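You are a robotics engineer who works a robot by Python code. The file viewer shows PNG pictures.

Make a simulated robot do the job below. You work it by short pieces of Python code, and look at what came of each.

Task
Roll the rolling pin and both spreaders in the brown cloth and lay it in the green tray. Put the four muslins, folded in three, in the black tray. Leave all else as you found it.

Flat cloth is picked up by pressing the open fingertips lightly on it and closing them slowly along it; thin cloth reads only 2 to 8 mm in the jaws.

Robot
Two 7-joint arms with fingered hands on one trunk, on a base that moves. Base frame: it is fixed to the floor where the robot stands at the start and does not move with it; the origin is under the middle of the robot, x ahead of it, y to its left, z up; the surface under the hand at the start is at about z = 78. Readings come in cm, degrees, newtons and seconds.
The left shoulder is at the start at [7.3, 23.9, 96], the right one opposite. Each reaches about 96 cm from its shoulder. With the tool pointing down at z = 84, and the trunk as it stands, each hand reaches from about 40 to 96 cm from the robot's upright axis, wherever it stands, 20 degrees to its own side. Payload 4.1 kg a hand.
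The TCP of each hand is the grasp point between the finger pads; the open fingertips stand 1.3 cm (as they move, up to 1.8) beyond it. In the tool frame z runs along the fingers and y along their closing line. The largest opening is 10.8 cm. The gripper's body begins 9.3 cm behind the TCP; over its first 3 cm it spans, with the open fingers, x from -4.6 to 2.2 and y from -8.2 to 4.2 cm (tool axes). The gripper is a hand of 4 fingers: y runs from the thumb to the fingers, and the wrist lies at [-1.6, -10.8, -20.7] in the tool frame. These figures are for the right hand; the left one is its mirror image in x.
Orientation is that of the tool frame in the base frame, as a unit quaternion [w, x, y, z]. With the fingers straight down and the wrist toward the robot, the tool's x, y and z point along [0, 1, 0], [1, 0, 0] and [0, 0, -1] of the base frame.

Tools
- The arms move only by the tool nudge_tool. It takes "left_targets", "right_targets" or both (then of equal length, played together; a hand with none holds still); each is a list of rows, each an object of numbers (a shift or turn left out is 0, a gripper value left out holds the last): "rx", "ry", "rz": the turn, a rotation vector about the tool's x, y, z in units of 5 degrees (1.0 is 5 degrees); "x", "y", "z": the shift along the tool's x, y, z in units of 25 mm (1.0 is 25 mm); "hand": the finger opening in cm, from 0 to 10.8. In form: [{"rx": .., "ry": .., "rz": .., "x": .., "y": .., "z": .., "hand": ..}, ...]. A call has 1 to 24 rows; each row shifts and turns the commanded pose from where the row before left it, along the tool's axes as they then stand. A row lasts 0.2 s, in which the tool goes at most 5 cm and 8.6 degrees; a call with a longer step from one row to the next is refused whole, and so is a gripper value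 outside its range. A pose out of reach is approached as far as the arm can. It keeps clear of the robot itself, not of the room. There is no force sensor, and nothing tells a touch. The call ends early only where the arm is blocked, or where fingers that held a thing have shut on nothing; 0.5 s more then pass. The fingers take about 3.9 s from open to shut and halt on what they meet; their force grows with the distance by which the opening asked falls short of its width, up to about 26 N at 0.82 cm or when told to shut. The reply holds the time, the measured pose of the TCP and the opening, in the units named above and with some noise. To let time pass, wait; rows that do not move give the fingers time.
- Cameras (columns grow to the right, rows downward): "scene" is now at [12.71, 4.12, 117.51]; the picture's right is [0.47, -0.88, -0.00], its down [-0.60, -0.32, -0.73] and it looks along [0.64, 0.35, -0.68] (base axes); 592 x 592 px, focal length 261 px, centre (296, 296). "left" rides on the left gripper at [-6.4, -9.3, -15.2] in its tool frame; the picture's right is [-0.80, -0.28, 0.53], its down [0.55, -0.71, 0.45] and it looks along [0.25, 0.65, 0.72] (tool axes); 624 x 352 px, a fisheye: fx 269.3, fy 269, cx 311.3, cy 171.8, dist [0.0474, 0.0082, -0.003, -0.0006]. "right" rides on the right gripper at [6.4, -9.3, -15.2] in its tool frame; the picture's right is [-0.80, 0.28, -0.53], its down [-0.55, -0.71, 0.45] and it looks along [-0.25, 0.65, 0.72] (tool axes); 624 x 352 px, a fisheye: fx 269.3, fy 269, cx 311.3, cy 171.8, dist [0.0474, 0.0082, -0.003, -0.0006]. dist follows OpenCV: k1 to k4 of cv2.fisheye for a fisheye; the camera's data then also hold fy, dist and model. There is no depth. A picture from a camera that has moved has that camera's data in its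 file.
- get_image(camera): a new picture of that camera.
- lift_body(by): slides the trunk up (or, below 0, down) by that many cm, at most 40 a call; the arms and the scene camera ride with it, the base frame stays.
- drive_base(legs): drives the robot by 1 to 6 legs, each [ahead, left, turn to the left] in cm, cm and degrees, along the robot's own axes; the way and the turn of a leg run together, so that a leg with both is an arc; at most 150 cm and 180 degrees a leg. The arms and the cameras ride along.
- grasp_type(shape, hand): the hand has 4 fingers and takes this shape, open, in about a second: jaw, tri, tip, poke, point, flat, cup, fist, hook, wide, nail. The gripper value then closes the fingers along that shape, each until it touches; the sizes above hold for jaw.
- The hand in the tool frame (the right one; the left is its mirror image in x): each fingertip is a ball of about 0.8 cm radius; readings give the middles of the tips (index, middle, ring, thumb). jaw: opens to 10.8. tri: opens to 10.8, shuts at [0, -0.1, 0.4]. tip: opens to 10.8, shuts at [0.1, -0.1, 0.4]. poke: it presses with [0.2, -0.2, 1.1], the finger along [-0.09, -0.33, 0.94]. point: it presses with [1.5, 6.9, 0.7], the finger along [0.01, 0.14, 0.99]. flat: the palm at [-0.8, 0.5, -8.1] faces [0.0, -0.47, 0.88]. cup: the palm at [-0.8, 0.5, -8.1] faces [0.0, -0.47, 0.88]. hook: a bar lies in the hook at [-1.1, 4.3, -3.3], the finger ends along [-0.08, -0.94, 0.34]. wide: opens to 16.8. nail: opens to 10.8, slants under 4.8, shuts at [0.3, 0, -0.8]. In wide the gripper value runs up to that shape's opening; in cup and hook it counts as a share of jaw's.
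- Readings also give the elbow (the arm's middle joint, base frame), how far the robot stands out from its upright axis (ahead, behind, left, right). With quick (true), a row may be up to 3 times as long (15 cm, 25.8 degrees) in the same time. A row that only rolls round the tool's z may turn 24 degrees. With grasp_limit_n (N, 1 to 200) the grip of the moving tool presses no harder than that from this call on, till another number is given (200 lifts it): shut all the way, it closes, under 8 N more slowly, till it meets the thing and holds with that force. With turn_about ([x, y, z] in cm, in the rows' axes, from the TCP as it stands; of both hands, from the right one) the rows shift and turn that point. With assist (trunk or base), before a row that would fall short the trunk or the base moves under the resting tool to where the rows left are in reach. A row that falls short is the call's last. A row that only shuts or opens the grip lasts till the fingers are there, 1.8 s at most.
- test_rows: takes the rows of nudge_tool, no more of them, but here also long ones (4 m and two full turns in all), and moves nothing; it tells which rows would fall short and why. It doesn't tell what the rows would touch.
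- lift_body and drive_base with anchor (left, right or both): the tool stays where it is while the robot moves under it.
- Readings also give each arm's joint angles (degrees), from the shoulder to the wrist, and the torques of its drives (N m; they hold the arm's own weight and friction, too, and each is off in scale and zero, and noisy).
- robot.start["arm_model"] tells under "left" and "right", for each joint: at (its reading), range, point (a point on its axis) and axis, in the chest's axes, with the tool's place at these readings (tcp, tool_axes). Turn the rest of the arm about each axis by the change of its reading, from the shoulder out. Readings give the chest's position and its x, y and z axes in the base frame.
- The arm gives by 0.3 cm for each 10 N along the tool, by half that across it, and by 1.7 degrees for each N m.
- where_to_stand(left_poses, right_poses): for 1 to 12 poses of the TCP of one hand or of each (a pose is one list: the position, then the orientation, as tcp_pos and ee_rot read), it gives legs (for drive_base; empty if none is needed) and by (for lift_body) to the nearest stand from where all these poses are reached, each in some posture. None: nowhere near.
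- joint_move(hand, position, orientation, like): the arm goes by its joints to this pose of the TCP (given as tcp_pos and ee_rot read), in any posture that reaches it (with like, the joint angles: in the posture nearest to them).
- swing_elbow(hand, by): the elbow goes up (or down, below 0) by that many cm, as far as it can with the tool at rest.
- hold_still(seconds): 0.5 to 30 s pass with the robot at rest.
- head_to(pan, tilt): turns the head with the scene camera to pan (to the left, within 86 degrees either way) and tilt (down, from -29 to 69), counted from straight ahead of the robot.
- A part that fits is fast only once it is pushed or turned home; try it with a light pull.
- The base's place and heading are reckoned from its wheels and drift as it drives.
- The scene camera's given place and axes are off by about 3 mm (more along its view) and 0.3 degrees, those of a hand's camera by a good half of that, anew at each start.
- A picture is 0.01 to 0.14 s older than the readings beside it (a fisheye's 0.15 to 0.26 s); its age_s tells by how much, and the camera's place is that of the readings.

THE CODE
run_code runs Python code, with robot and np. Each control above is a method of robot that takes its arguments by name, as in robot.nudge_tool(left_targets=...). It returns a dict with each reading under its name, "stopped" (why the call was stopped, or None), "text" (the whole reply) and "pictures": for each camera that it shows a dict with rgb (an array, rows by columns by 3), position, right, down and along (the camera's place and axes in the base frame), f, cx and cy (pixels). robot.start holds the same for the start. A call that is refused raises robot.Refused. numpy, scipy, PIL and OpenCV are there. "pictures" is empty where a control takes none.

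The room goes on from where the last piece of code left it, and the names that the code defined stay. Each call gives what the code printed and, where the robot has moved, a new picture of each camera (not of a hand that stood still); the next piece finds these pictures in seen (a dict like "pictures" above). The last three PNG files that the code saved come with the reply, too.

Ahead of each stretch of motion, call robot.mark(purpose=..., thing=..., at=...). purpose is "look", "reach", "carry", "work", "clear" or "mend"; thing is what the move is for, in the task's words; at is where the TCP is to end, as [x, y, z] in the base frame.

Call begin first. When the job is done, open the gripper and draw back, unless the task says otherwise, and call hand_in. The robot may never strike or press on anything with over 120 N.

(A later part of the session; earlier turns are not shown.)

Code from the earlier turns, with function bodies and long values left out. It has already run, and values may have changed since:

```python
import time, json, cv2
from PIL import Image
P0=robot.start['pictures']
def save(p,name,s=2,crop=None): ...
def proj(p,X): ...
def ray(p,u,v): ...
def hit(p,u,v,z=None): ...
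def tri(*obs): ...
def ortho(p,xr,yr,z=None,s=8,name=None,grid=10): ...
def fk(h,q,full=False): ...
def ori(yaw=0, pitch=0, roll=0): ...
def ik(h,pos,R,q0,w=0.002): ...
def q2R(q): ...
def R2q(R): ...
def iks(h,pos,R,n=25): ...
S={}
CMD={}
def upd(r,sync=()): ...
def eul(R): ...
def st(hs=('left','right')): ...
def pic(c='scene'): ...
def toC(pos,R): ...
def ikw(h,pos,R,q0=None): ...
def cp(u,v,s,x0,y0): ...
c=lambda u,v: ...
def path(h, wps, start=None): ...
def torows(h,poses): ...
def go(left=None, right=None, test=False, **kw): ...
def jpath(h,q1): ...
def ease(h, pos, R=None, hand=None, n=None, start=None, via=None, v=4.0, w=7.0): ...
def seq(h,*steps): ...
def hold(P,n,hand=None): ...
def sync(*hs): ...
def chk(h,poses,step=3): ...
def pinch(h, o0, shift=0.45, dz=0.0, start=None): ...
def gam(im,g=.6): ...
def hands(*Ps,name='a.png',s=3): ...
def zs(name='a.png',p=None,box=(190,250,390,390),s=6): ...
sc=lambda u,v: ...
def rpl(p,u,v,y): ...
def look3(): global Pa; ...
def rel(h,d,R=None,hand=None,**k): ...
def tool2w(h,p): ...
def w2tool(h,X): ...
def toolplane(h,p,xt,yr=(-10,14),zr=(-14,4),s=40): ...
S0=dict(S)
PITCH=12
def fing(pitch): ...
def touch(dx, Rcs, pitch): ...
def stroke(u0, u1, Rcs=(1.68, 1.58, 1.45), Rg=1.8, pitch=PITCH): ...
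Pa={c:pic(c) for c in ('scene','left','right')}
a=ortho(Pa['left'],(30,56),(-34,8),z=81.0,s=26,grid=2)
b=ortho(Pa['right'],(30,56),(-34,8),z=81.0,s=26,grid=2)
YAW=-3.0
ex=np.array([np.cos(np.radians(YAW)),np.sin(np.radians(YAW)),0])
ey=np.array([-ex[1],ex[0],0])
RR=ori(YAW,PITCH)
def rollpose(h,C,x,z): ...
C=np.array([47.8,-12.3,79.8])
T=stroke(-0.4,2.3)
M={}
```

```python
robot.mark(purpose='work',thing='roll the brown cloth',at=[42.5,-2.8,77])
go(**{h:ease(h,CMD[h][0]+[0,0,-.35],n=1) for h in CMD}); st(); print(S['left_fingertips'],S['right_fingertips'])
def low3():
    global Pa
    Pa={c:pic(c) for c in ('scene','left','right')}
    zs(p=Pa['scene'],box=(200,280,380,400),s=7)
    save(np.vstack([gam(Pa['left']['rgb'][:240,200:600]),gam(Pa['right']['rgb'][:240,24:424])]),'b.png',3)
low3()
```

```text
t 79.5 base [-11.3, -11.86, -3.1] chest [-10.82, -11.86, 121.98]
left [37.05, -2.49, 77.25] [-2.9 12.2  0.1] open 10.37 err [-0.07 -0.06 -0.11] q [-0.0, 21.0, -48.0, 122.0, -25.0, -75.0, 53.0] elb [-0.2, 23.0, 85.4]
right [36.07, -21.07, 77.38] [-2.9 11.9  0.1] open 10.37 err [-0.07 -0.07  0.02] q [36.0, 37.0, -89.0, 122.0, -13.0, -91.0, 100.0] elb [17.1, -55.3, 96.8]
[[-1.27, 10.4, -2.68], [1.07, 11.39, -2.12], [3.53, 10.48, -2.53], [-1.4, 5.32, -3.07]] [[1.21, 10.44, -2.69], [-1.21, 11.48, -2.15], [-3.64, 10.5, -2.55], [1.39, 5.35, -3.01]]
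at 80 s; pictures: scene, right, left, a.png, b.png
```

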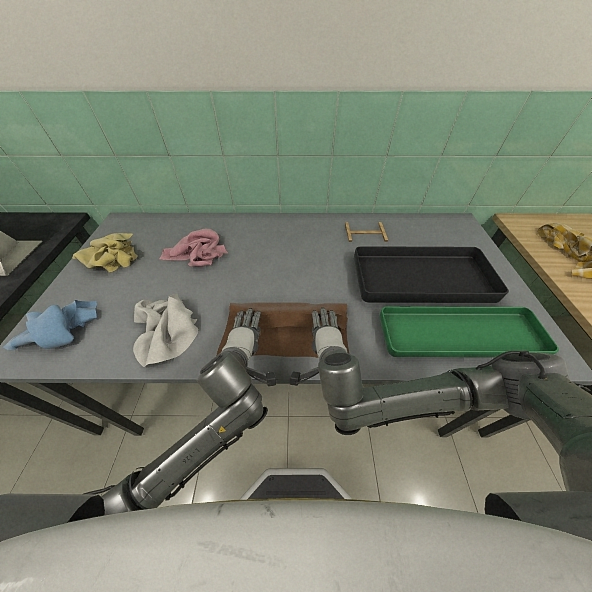

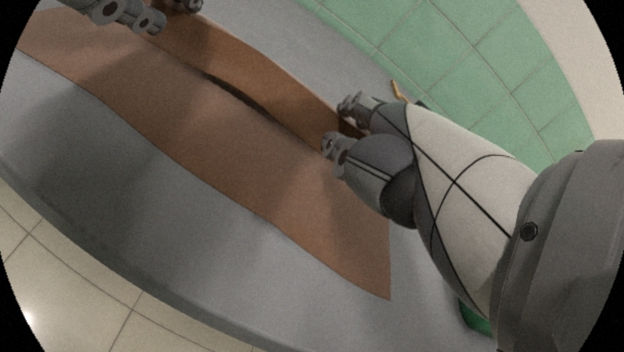

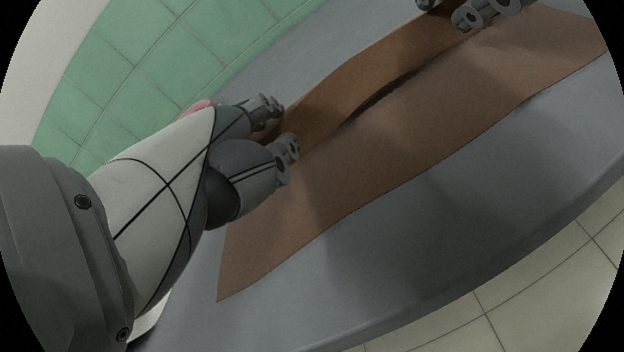

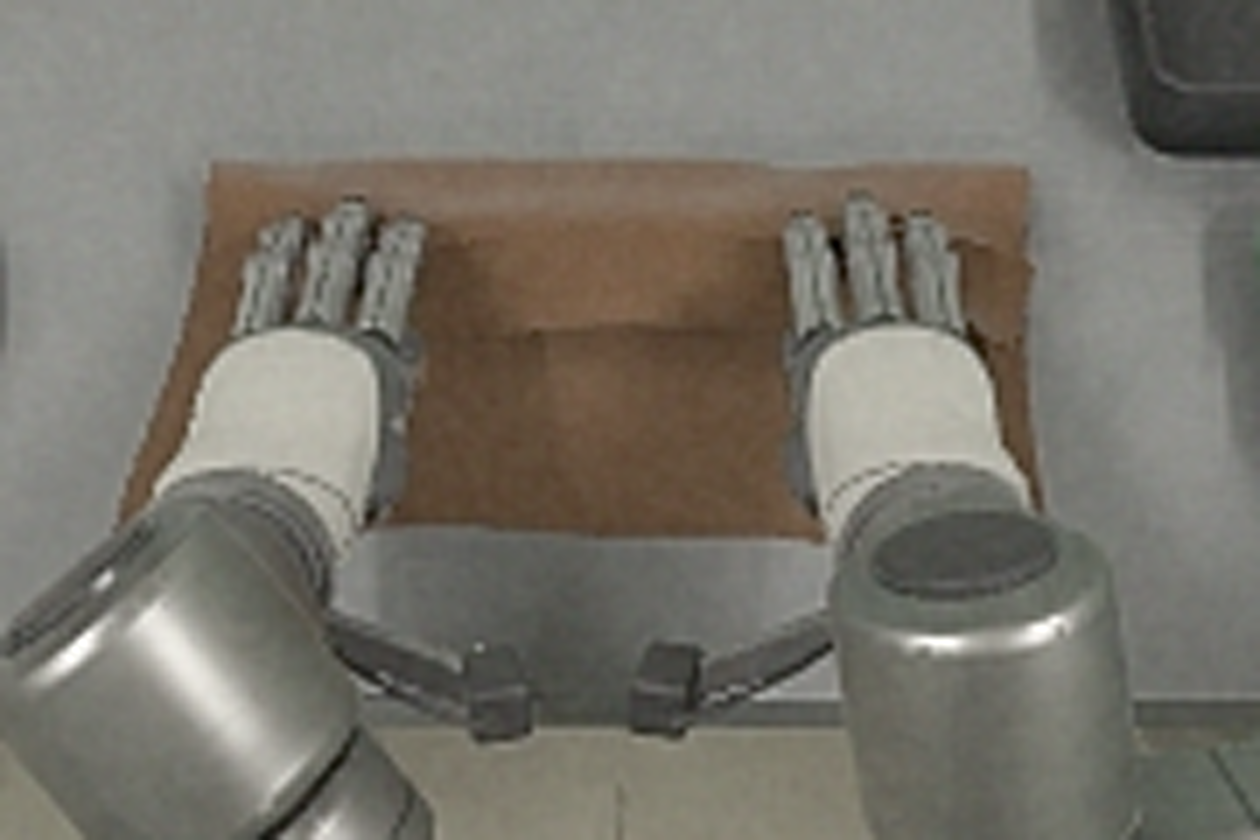

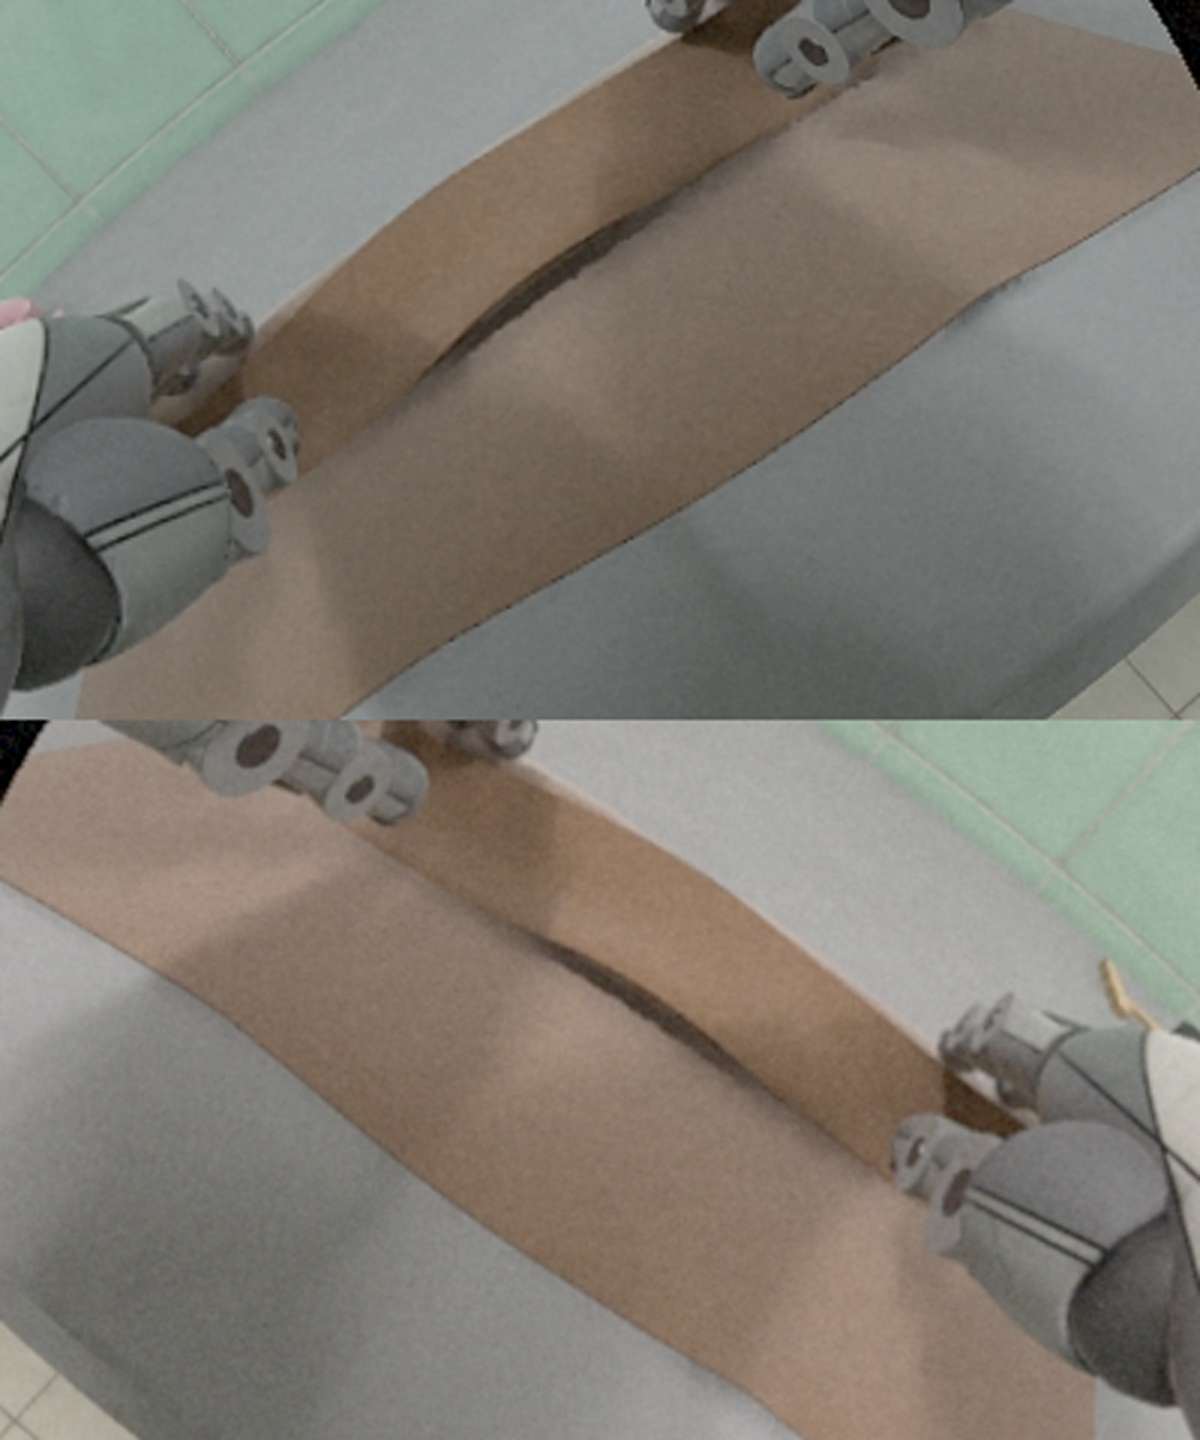

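```python
def strokepath(h,C,T,dz,step=1.1,first=True):
    n=int(np.ceil(abs(T[-1,1]-T[0,1])/step)); idx=np.linspace(0,len(T)-1,n+1).round().astype(int)
    return [(rollpose(h,C,T[i,1],T[i,2]+dz),RR,None) for i in idx[0 if first else 1:]]
go(**{h:strokepath(h,C,T,-.75) for h in CMD}); st(); print(S['left_fingertips'],S['right_fingertips'])
low3()
```

```text
t 81.4 base [-11.3, -11.86, -3.1] chest [-10.75, -11.86, 121.99]
left [42.81, -2.73, 76.58] [-2.9 12.1  0.1] open 10.37 err [-0.06 -0.   -0.08] q [6.0, 20.0, -45.0, 114.0, -20.0, -73.0, 53.0] elb [4.4, 22.1, 85.7]
right [41.89, -21.41, 76.69] [-2.9 12.   0.1] open 10.37 err [-0.01 -0.11  0.03] q [40.0, 37.0, -87.0, 115.0, -8.0, -84.0, 99.0] elb [19.3, -55.0, 98.5]
[[-1.27, 10.4, -2.68], [1.14, 11.4, -2.08], [3.53, 10.48, -2.53], [-1.4, 5.32, -3.07]] [[1.21, 10.44, -2.69], [-1.21, 11.48, -2.15], [-3.64, 10.5, -2.55], [1.37, 5.44, -3.01]]
at 82 s; pictures: scene, right, left, a.png, b.png
```

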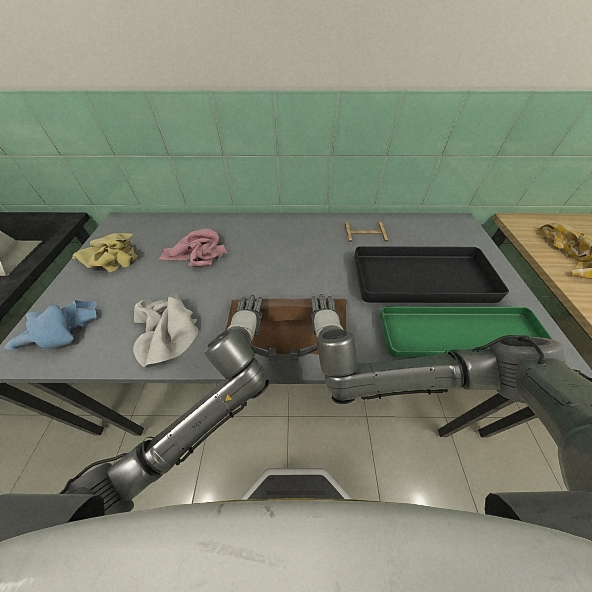

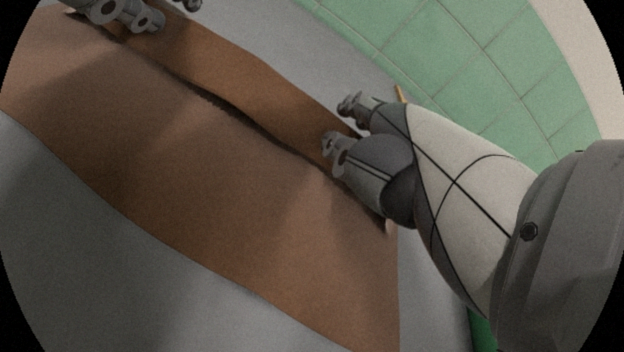

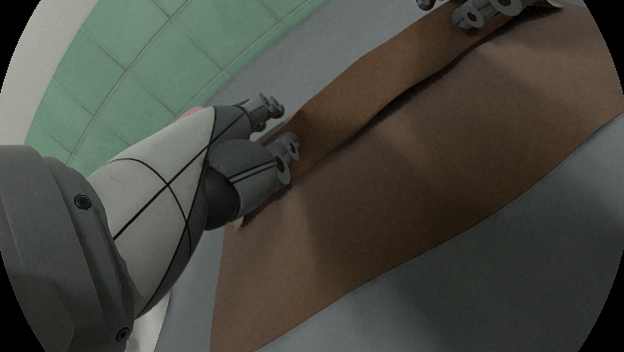

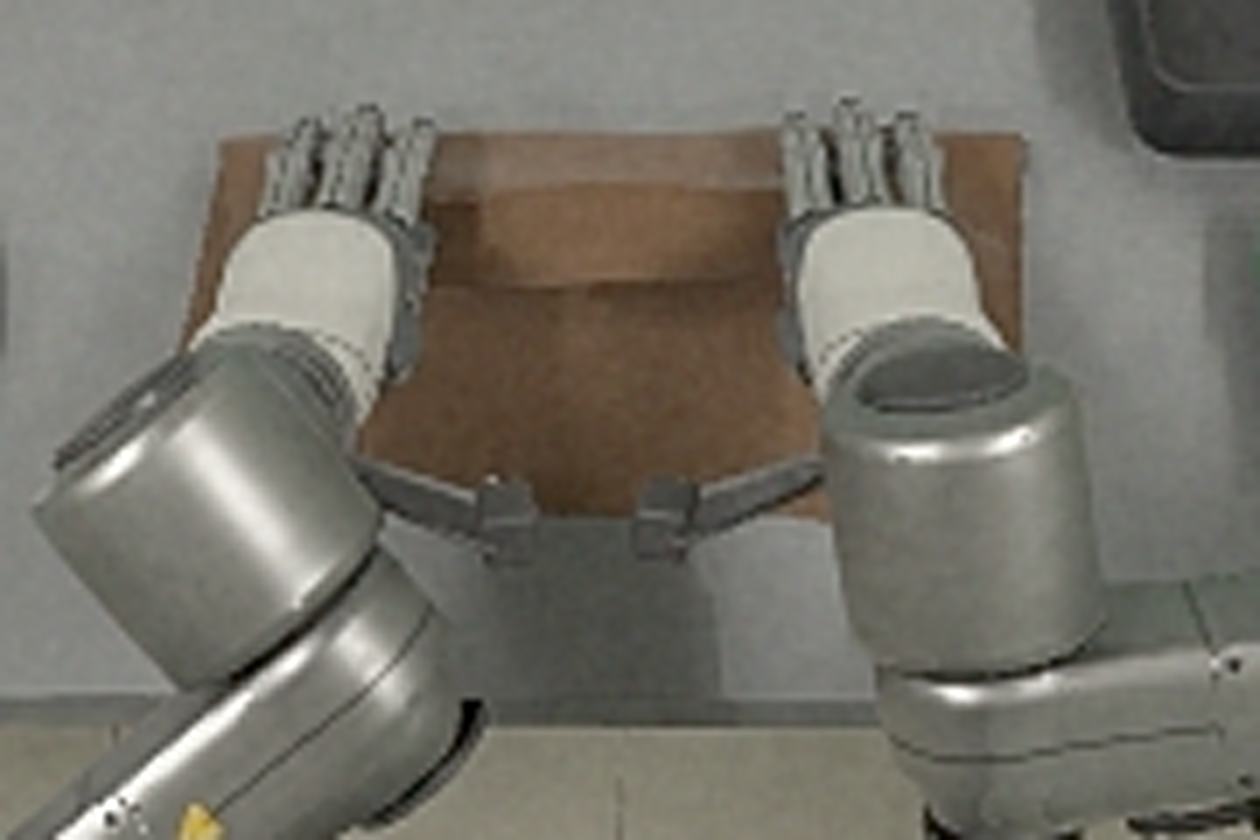

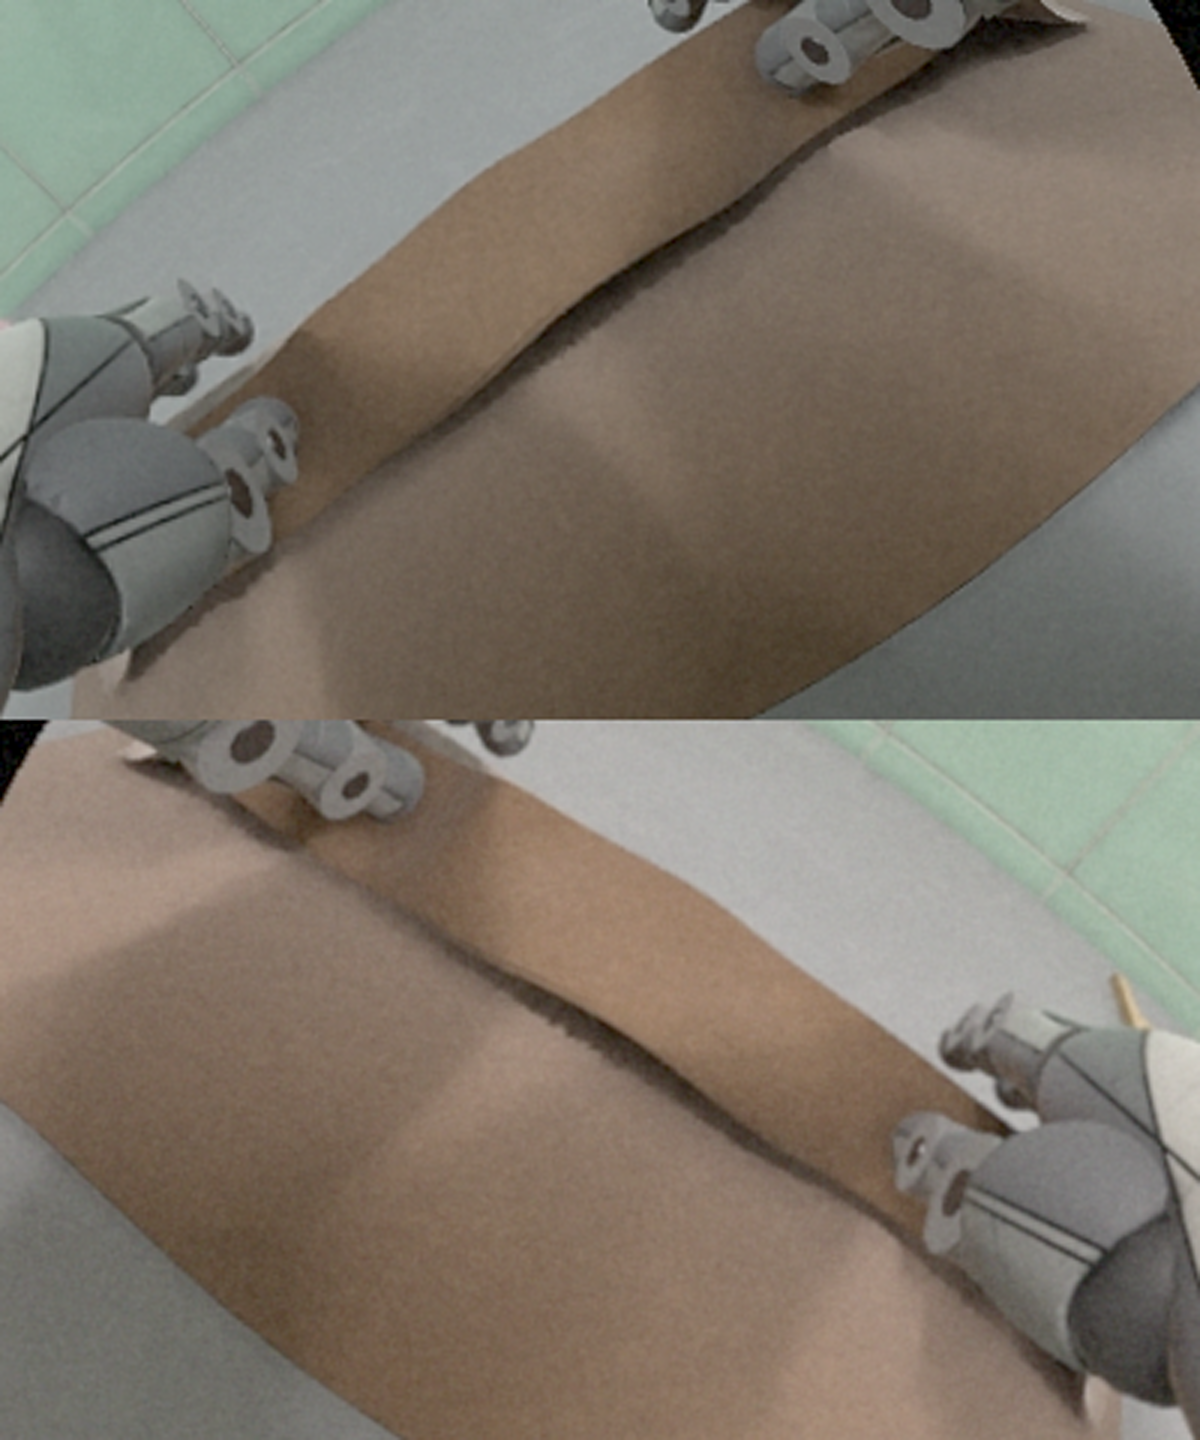

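```python
def s7(u,v): return cp(u,v,7,200,280)
print([hit(Pa['scene'],*s7(600,v),z).round(1) for v,z in ((132,80),(183,81.5),(287,78.6),(517,78.1))])
C=np.array([49.4,-12.4,79.6]); RC=(1.55,1.45,1.3)
T=stroke(2.7,-1.0,RC,1.7); print(T[::10].round(2))
robot.mark(purpose='work',thing='roll the brown cloth',at=rollpose('left',C,T[-1,1],T[-1,2]).round(1).tolist())
P={h:strokepath(h,C,T,-.5,step=.9) for h in CMD}
go(**{h:P[h][:5] for h in CMD}); st(); print(S['left_fingertips'],S['right_fingertips'])
low3()
```

```text
[array([ 53.1, -11.8,  80. ]), array([ 49.1, -11.7,  81.5]), array([ 45.8, -11.6,  78.6]), array([ 35.4, -11.3,  78.1])]
[[  0.    -8.08  -2.73  26.38]
 [ -0.56  -9.11  -2.51  25.14]
 [ -1.1  -10.11  -2.35  13.18]
 [ -1.61 -11.08  -2.29   1.79]
 [ -2.15 -12.08  -2.25  22.2 ]
 [ -2.71 -13.11  -2.12   9.92]
 [ -3.25 -14.11  -2.09  -1.91]
 [ -3.8  -15.12  -2.15 -13.82]
 [ -4.38 -16.17  -2.32 -26.39]]
t 83.3 base [-11.29, -11.86, -3.1] chest [-10.8, -11.86, 121.99]
left [38.22, -2.51, 76.74] [-3.  12.3  0.1] open 10.37 err [-0.02 -0.01 -0.07] q [1.0, 20.0, -47.0, 120.0, -24.0, -74.0, 53.0] elb [0.4, 22.6, 85.31]
right [37.23, -21.17, 76.86] [-2.9 12.1  0.1] open 10.37 err [-0.03 -0.09  0.05] q [37.0, 37.0, -89.0, 120.0, -13.0, -89.0, 100.0] elb [17.5, -55.3, 97.1]
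[[-1.27, 10.4, -2.68], [1.1, 11.55, -2.18], [3.53, 10.48, -2.53], [-1.4, 5.32, -3.07]] [[1.21, 10.44, -2.69], [-1.17, 11.52, -2.22], [-3.64, 10.5, -2.55], [1.35, 5.25, -3.02]]
at 84 s; pictures: scene, right, left, a.png, b.png
```

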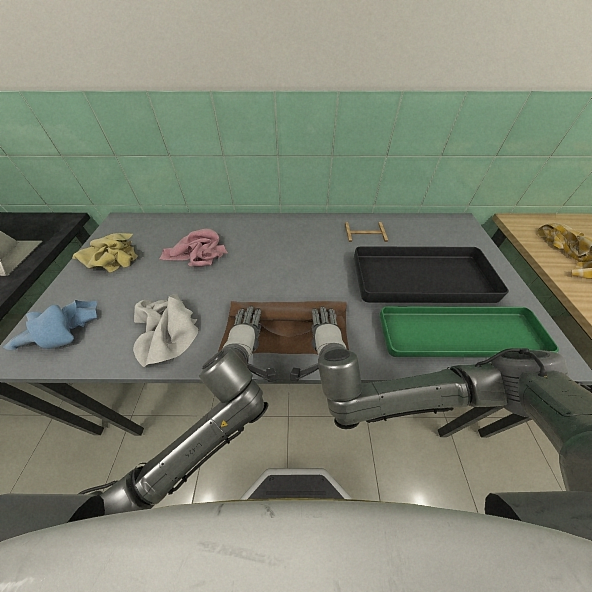

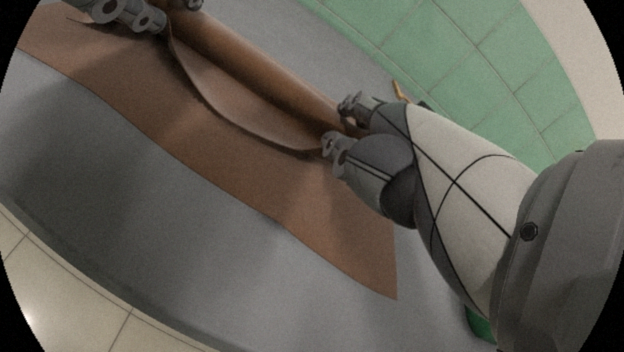

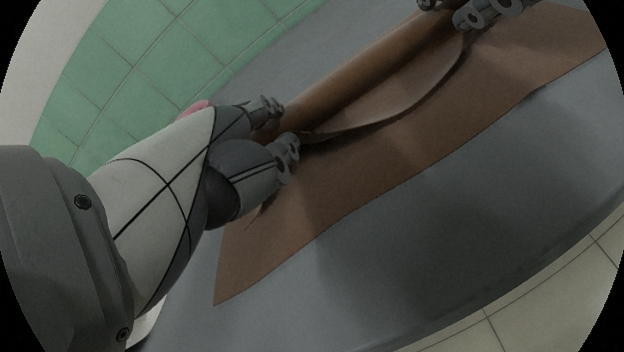

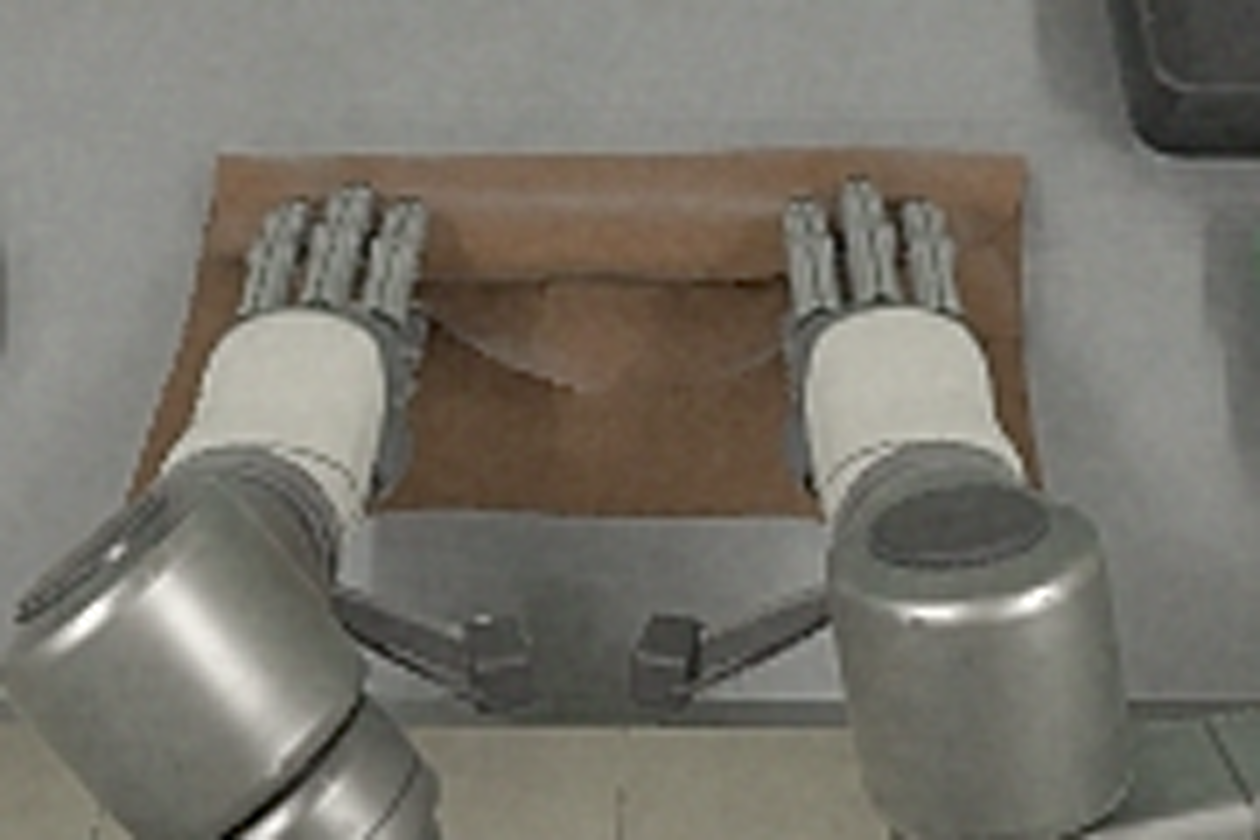

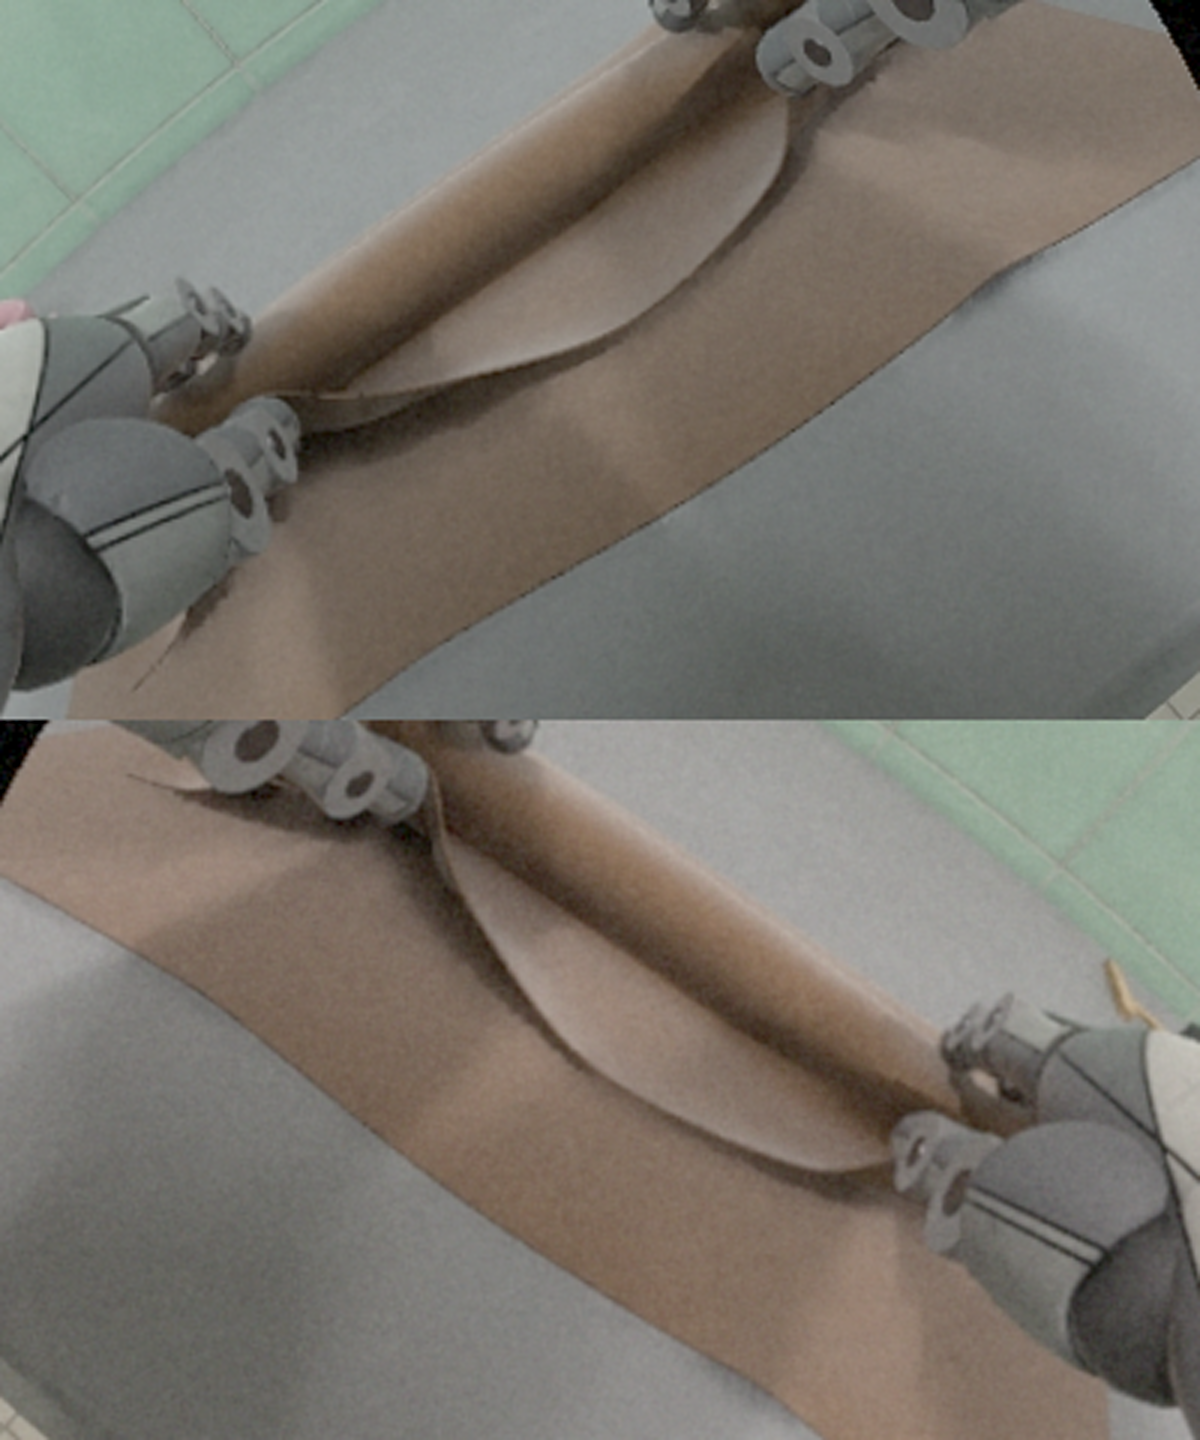

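```python
def center(p,u,v,R=1.75,zc=79.65):
    d=ray(p,*s7(u,v)); X=hit(p,*s7(u,v),zc); s=abs(d[2])/np.hypot(d[2],d@ex); return X+ex*R/s
print(center(Pa['scene'],480,281),center(Pa['scene'],720,279))
C=np.array([47.7,-12.3,79.6])
T=stroke(-0.8,2.9,RC,1.7); print(T[[0,-1]])
robot.mark(purpose='work',thing='roll the brown cloth',at=rollpose('left',C,T[-1,1],T[-1,2]).round(1).tolist())
P={h:strokepath(h,C,T,-.9,step=.9) for h in CMD}
for h in P: P[h]=[(CMD[h][0]+[-.3,0,.9],RR,None),(P[h][0][0]+[0,0,1.1],RR,None),(P[h][0][0]+[0,0,.3],RR,None)]+P[h]
go(**{h:P[h][:8] for h in CMD}); st(); print(S['left_fingertips'],S['right_fingertips'])
low3()
```

```text
[47.77428611 -6.69994313 79.65      ] [ 47.36745821 -16.70898657  79.65      ]
[[  0.         -11.58396665  -2.23390998 -20.82749693]
 [  4.37151192  -3.51245473  -2.83296452  25.63643339]]
t 86.0 base [-11.29, -11.86, -3.1] chest [-10.83, -11.89, 121.93]
left [40.34, -2.62, 76.56] [-3.1 12.7  0.3] open 0.0 err [ 0.06 -0.02  0.12] q [3.0, 20.0, -46.0, 117.0, -23.0, -72.0, 53.0] elb [2.0, 22.5, 85.4]
right [39.29, -21.29, 76.62] [-3.1 12.4  0.1] open 0.0 err [-0.02 -0.12  0.18] q [38.0, 37.0, -87.0, 118.0, -11.0, -87.0, 99.0] elb [18.0, -55.1, 97.4]
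[[-1.28, 10.49, -2.84], [1.13, 11.58, -2.44], [3.53, 10.48, -2.53], [-1.4, 5.32, -3.07]] [[1.29, 10.39, -2.74], [-1.2, 11.33, -1.94], [-3.64, 10.5, -2.55], [1.35, 5.25, -3.02]]
at 86 s; pictures: scene, right, left, a.png, b.png
```

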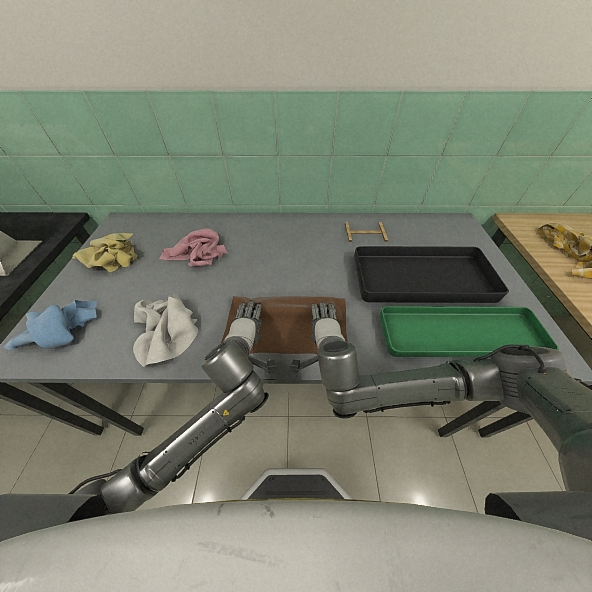

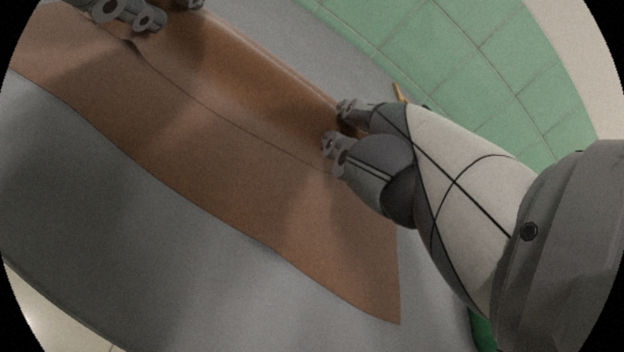

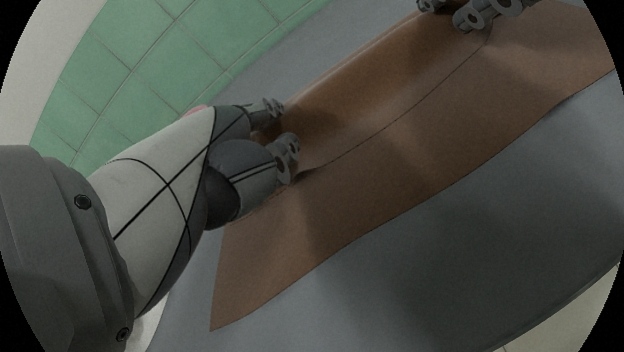

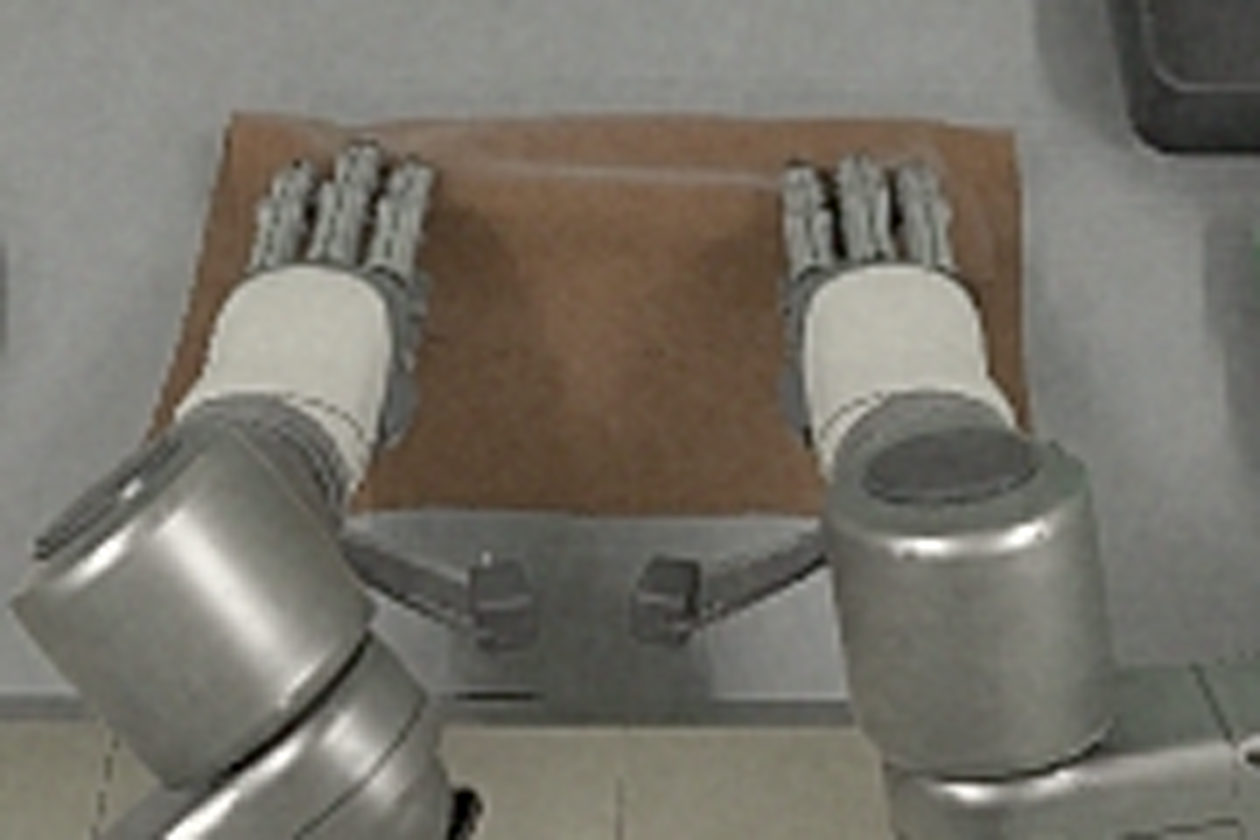

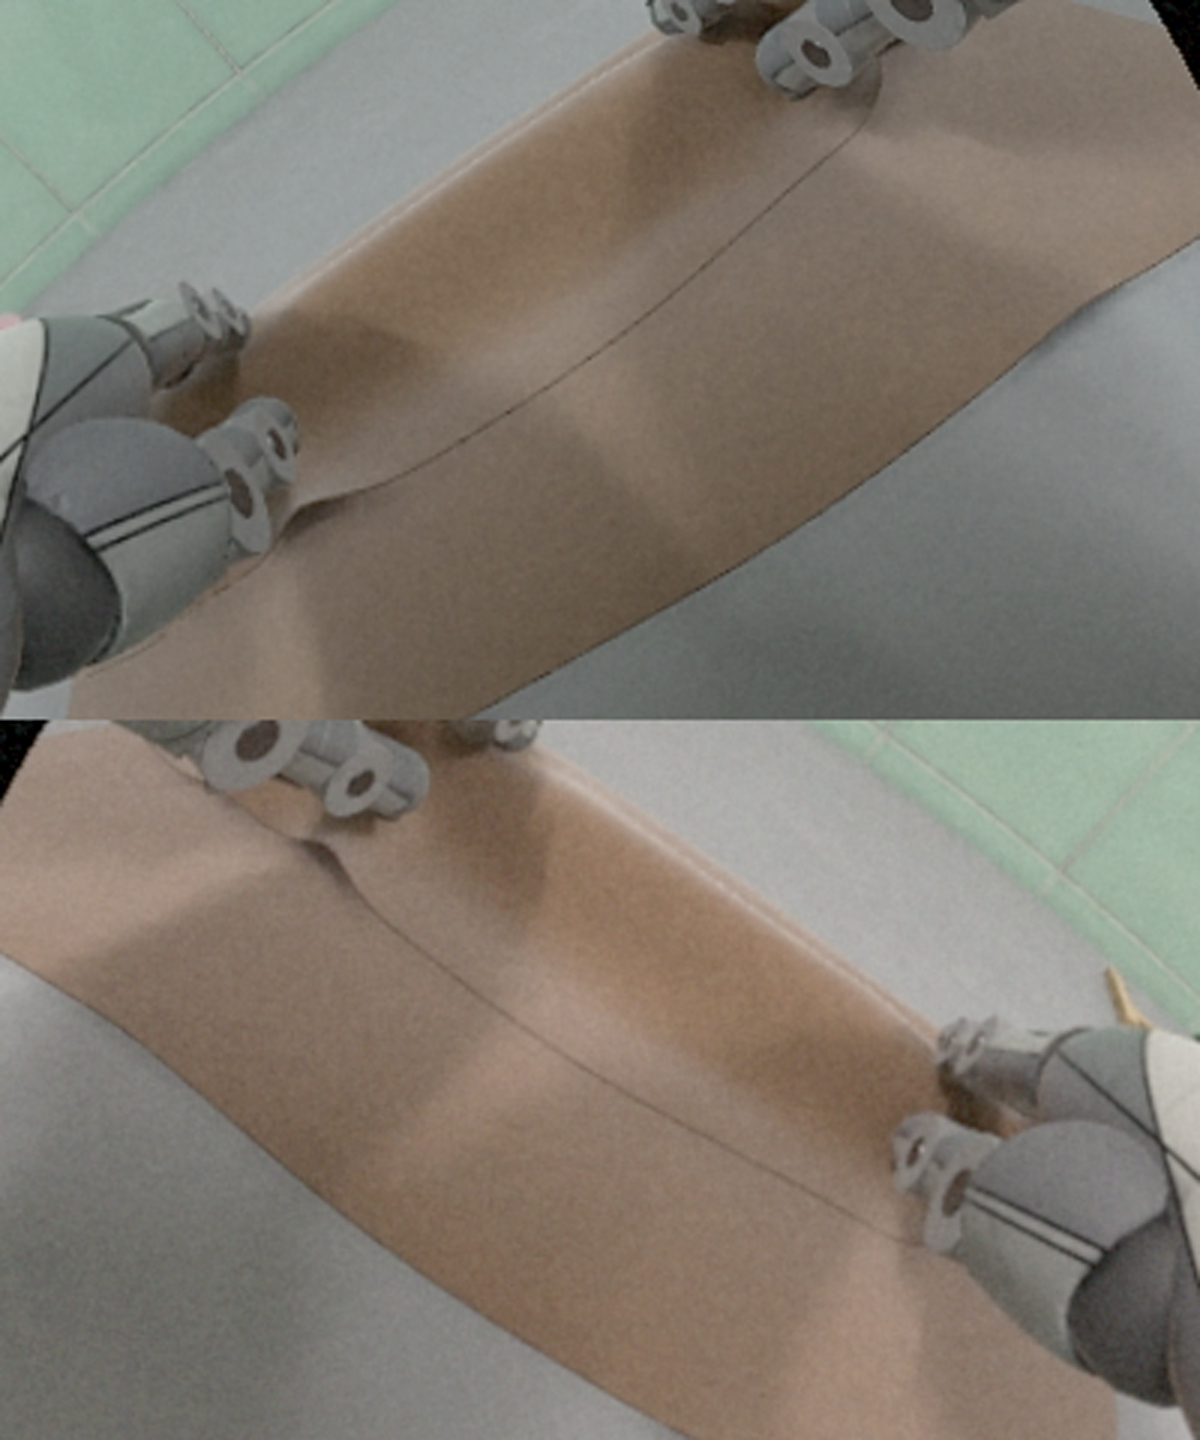

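```python
def orth2(z=78.3,xr=(30,58),name='a.png'):
    a=ortho(Pa['left'],xr,(-34,8),z=z,s=24,grid=2); b=ortho(Pa['right'],xr,(-34,8),z=z,s=24,grid=2)
    Image.fromarray(gam(np.vstack([a,b]))).save(name)
orth2()
print([hit(Pa['scene'],*s7(u,v),z).round(1) for u,v,z in ((480,166,81.2),(600,173,81.3),(760,182,81.2),(600,116,80.3))])
```

```text
[array([50.5, -6.7, 81.2]), array([ 49.8, -11.8,  81.3]), array([ 49. , -18.5,  81.2]), array([ 53.8, -11.8,  80.3])]
at 86 s; pictures: a.png
```

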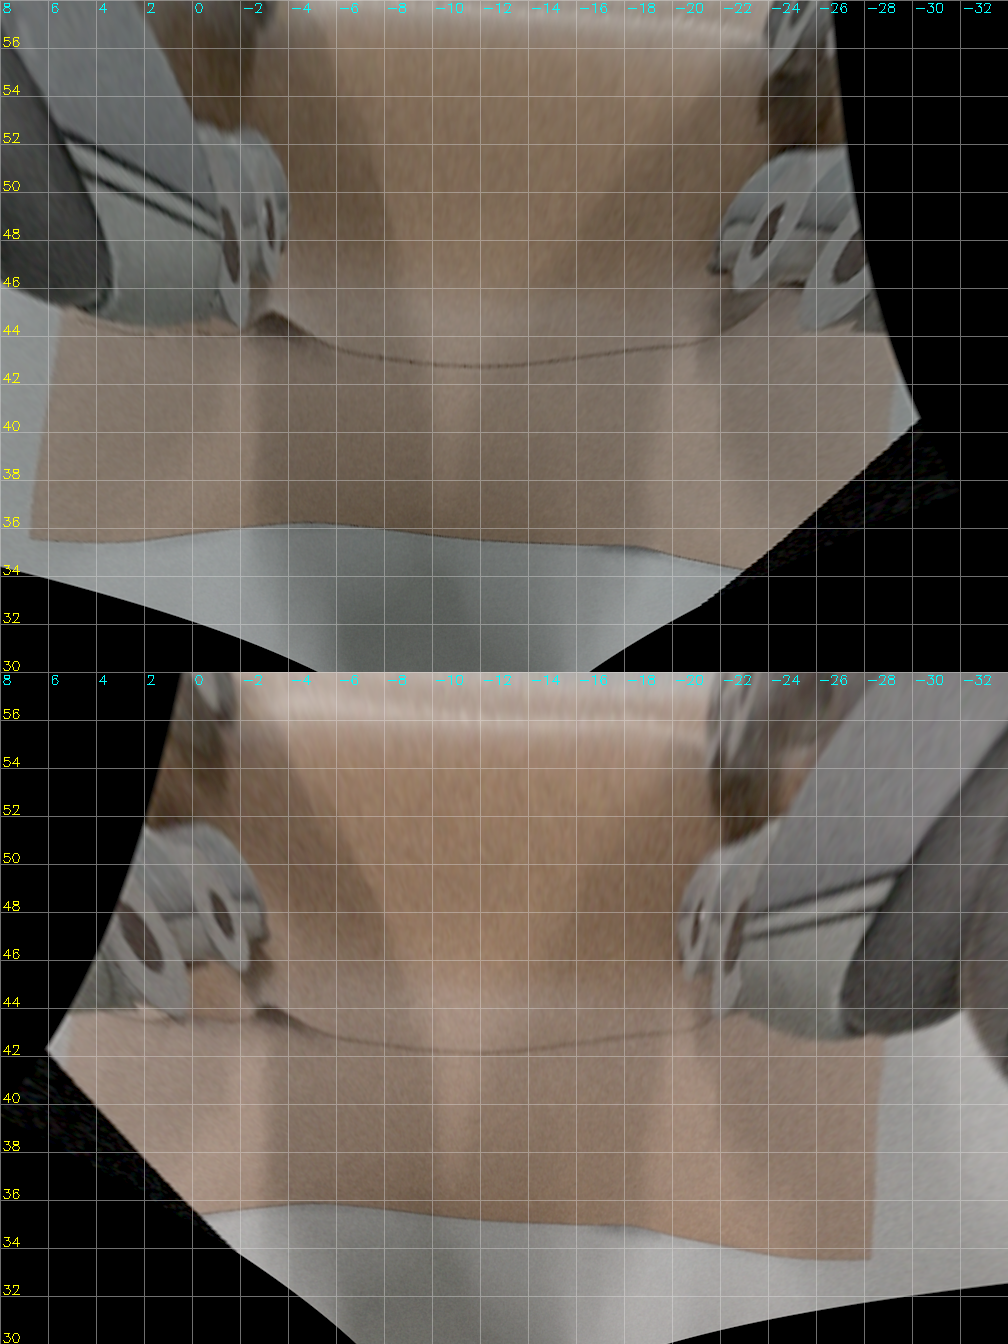

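```python
CL=np.array([50.2,-12.3,79.65]); CR=np.array([49.1,-12.3,79.65])
TL=stroke(-0.3,2.8,RC,1.7); TR=stroke(-1.0,2.9,RC,1.7); print(TL[-1],TR[-1])
P={'left':strokepath('left',CL,TL,-.9,step=.77),'right':strokepath('right',CR,TR,-.95,step=.95)}
print([len(v) for v in P.values()])
for h in P: P[h]=[(CMD[h][0]+[-.2,0,1.1],RR,None),(P[h][0][0]+[0,0,1.3],RR,None),(P[h][0][0]+[0,0,.3],RR,None)]+P[h]
go(**P); st(); print(S['left_fingertips'],S['right_fingertips'])
low3()
```

```text
[ 3.639393   -4.34457365 -2.78383093 26.00621414] [ 4.62504653 -3.25892012 -2.83296452 25.63643339]
[10, 10]
t 91.4 base [-11.3, -11.86, -3.1] chest [-10.78, -11.86, 121.95]
left [46.27, -2.85, 75.94] [-2.9 12.1  0.1] open 10.37 err [-0.08 -0.06 -0.03] q [10.0, 19.0, -43.0, 109.0, -17.0, -70.0, 53.0] elb [6.9, 21.3, 86.0]
right [45.28, -21.51, 76.03] [-2.9 12.2  0.1] open 0.0 err [-0.08 -0.09  0.16] q [42.0, 36.0, -85.0, 110.0, -6.0, -79.0, 98.0] elb [20.4, -54.3, 99.0]
[[-1.25, 10.36, -2.52], [1.16, 11.55, -2.1], [3.47, 10.68, -2.64], [-1.4, 5.32, -3.07]] [[1.29, 10.39, -2.74], [-1.23, 11.19, -1.65], [-3.64, 10.5, -2.55], [1.43, 5.31, -2.92]]
at 92 s; pictures: scene, right, left, a.png, b.png
```

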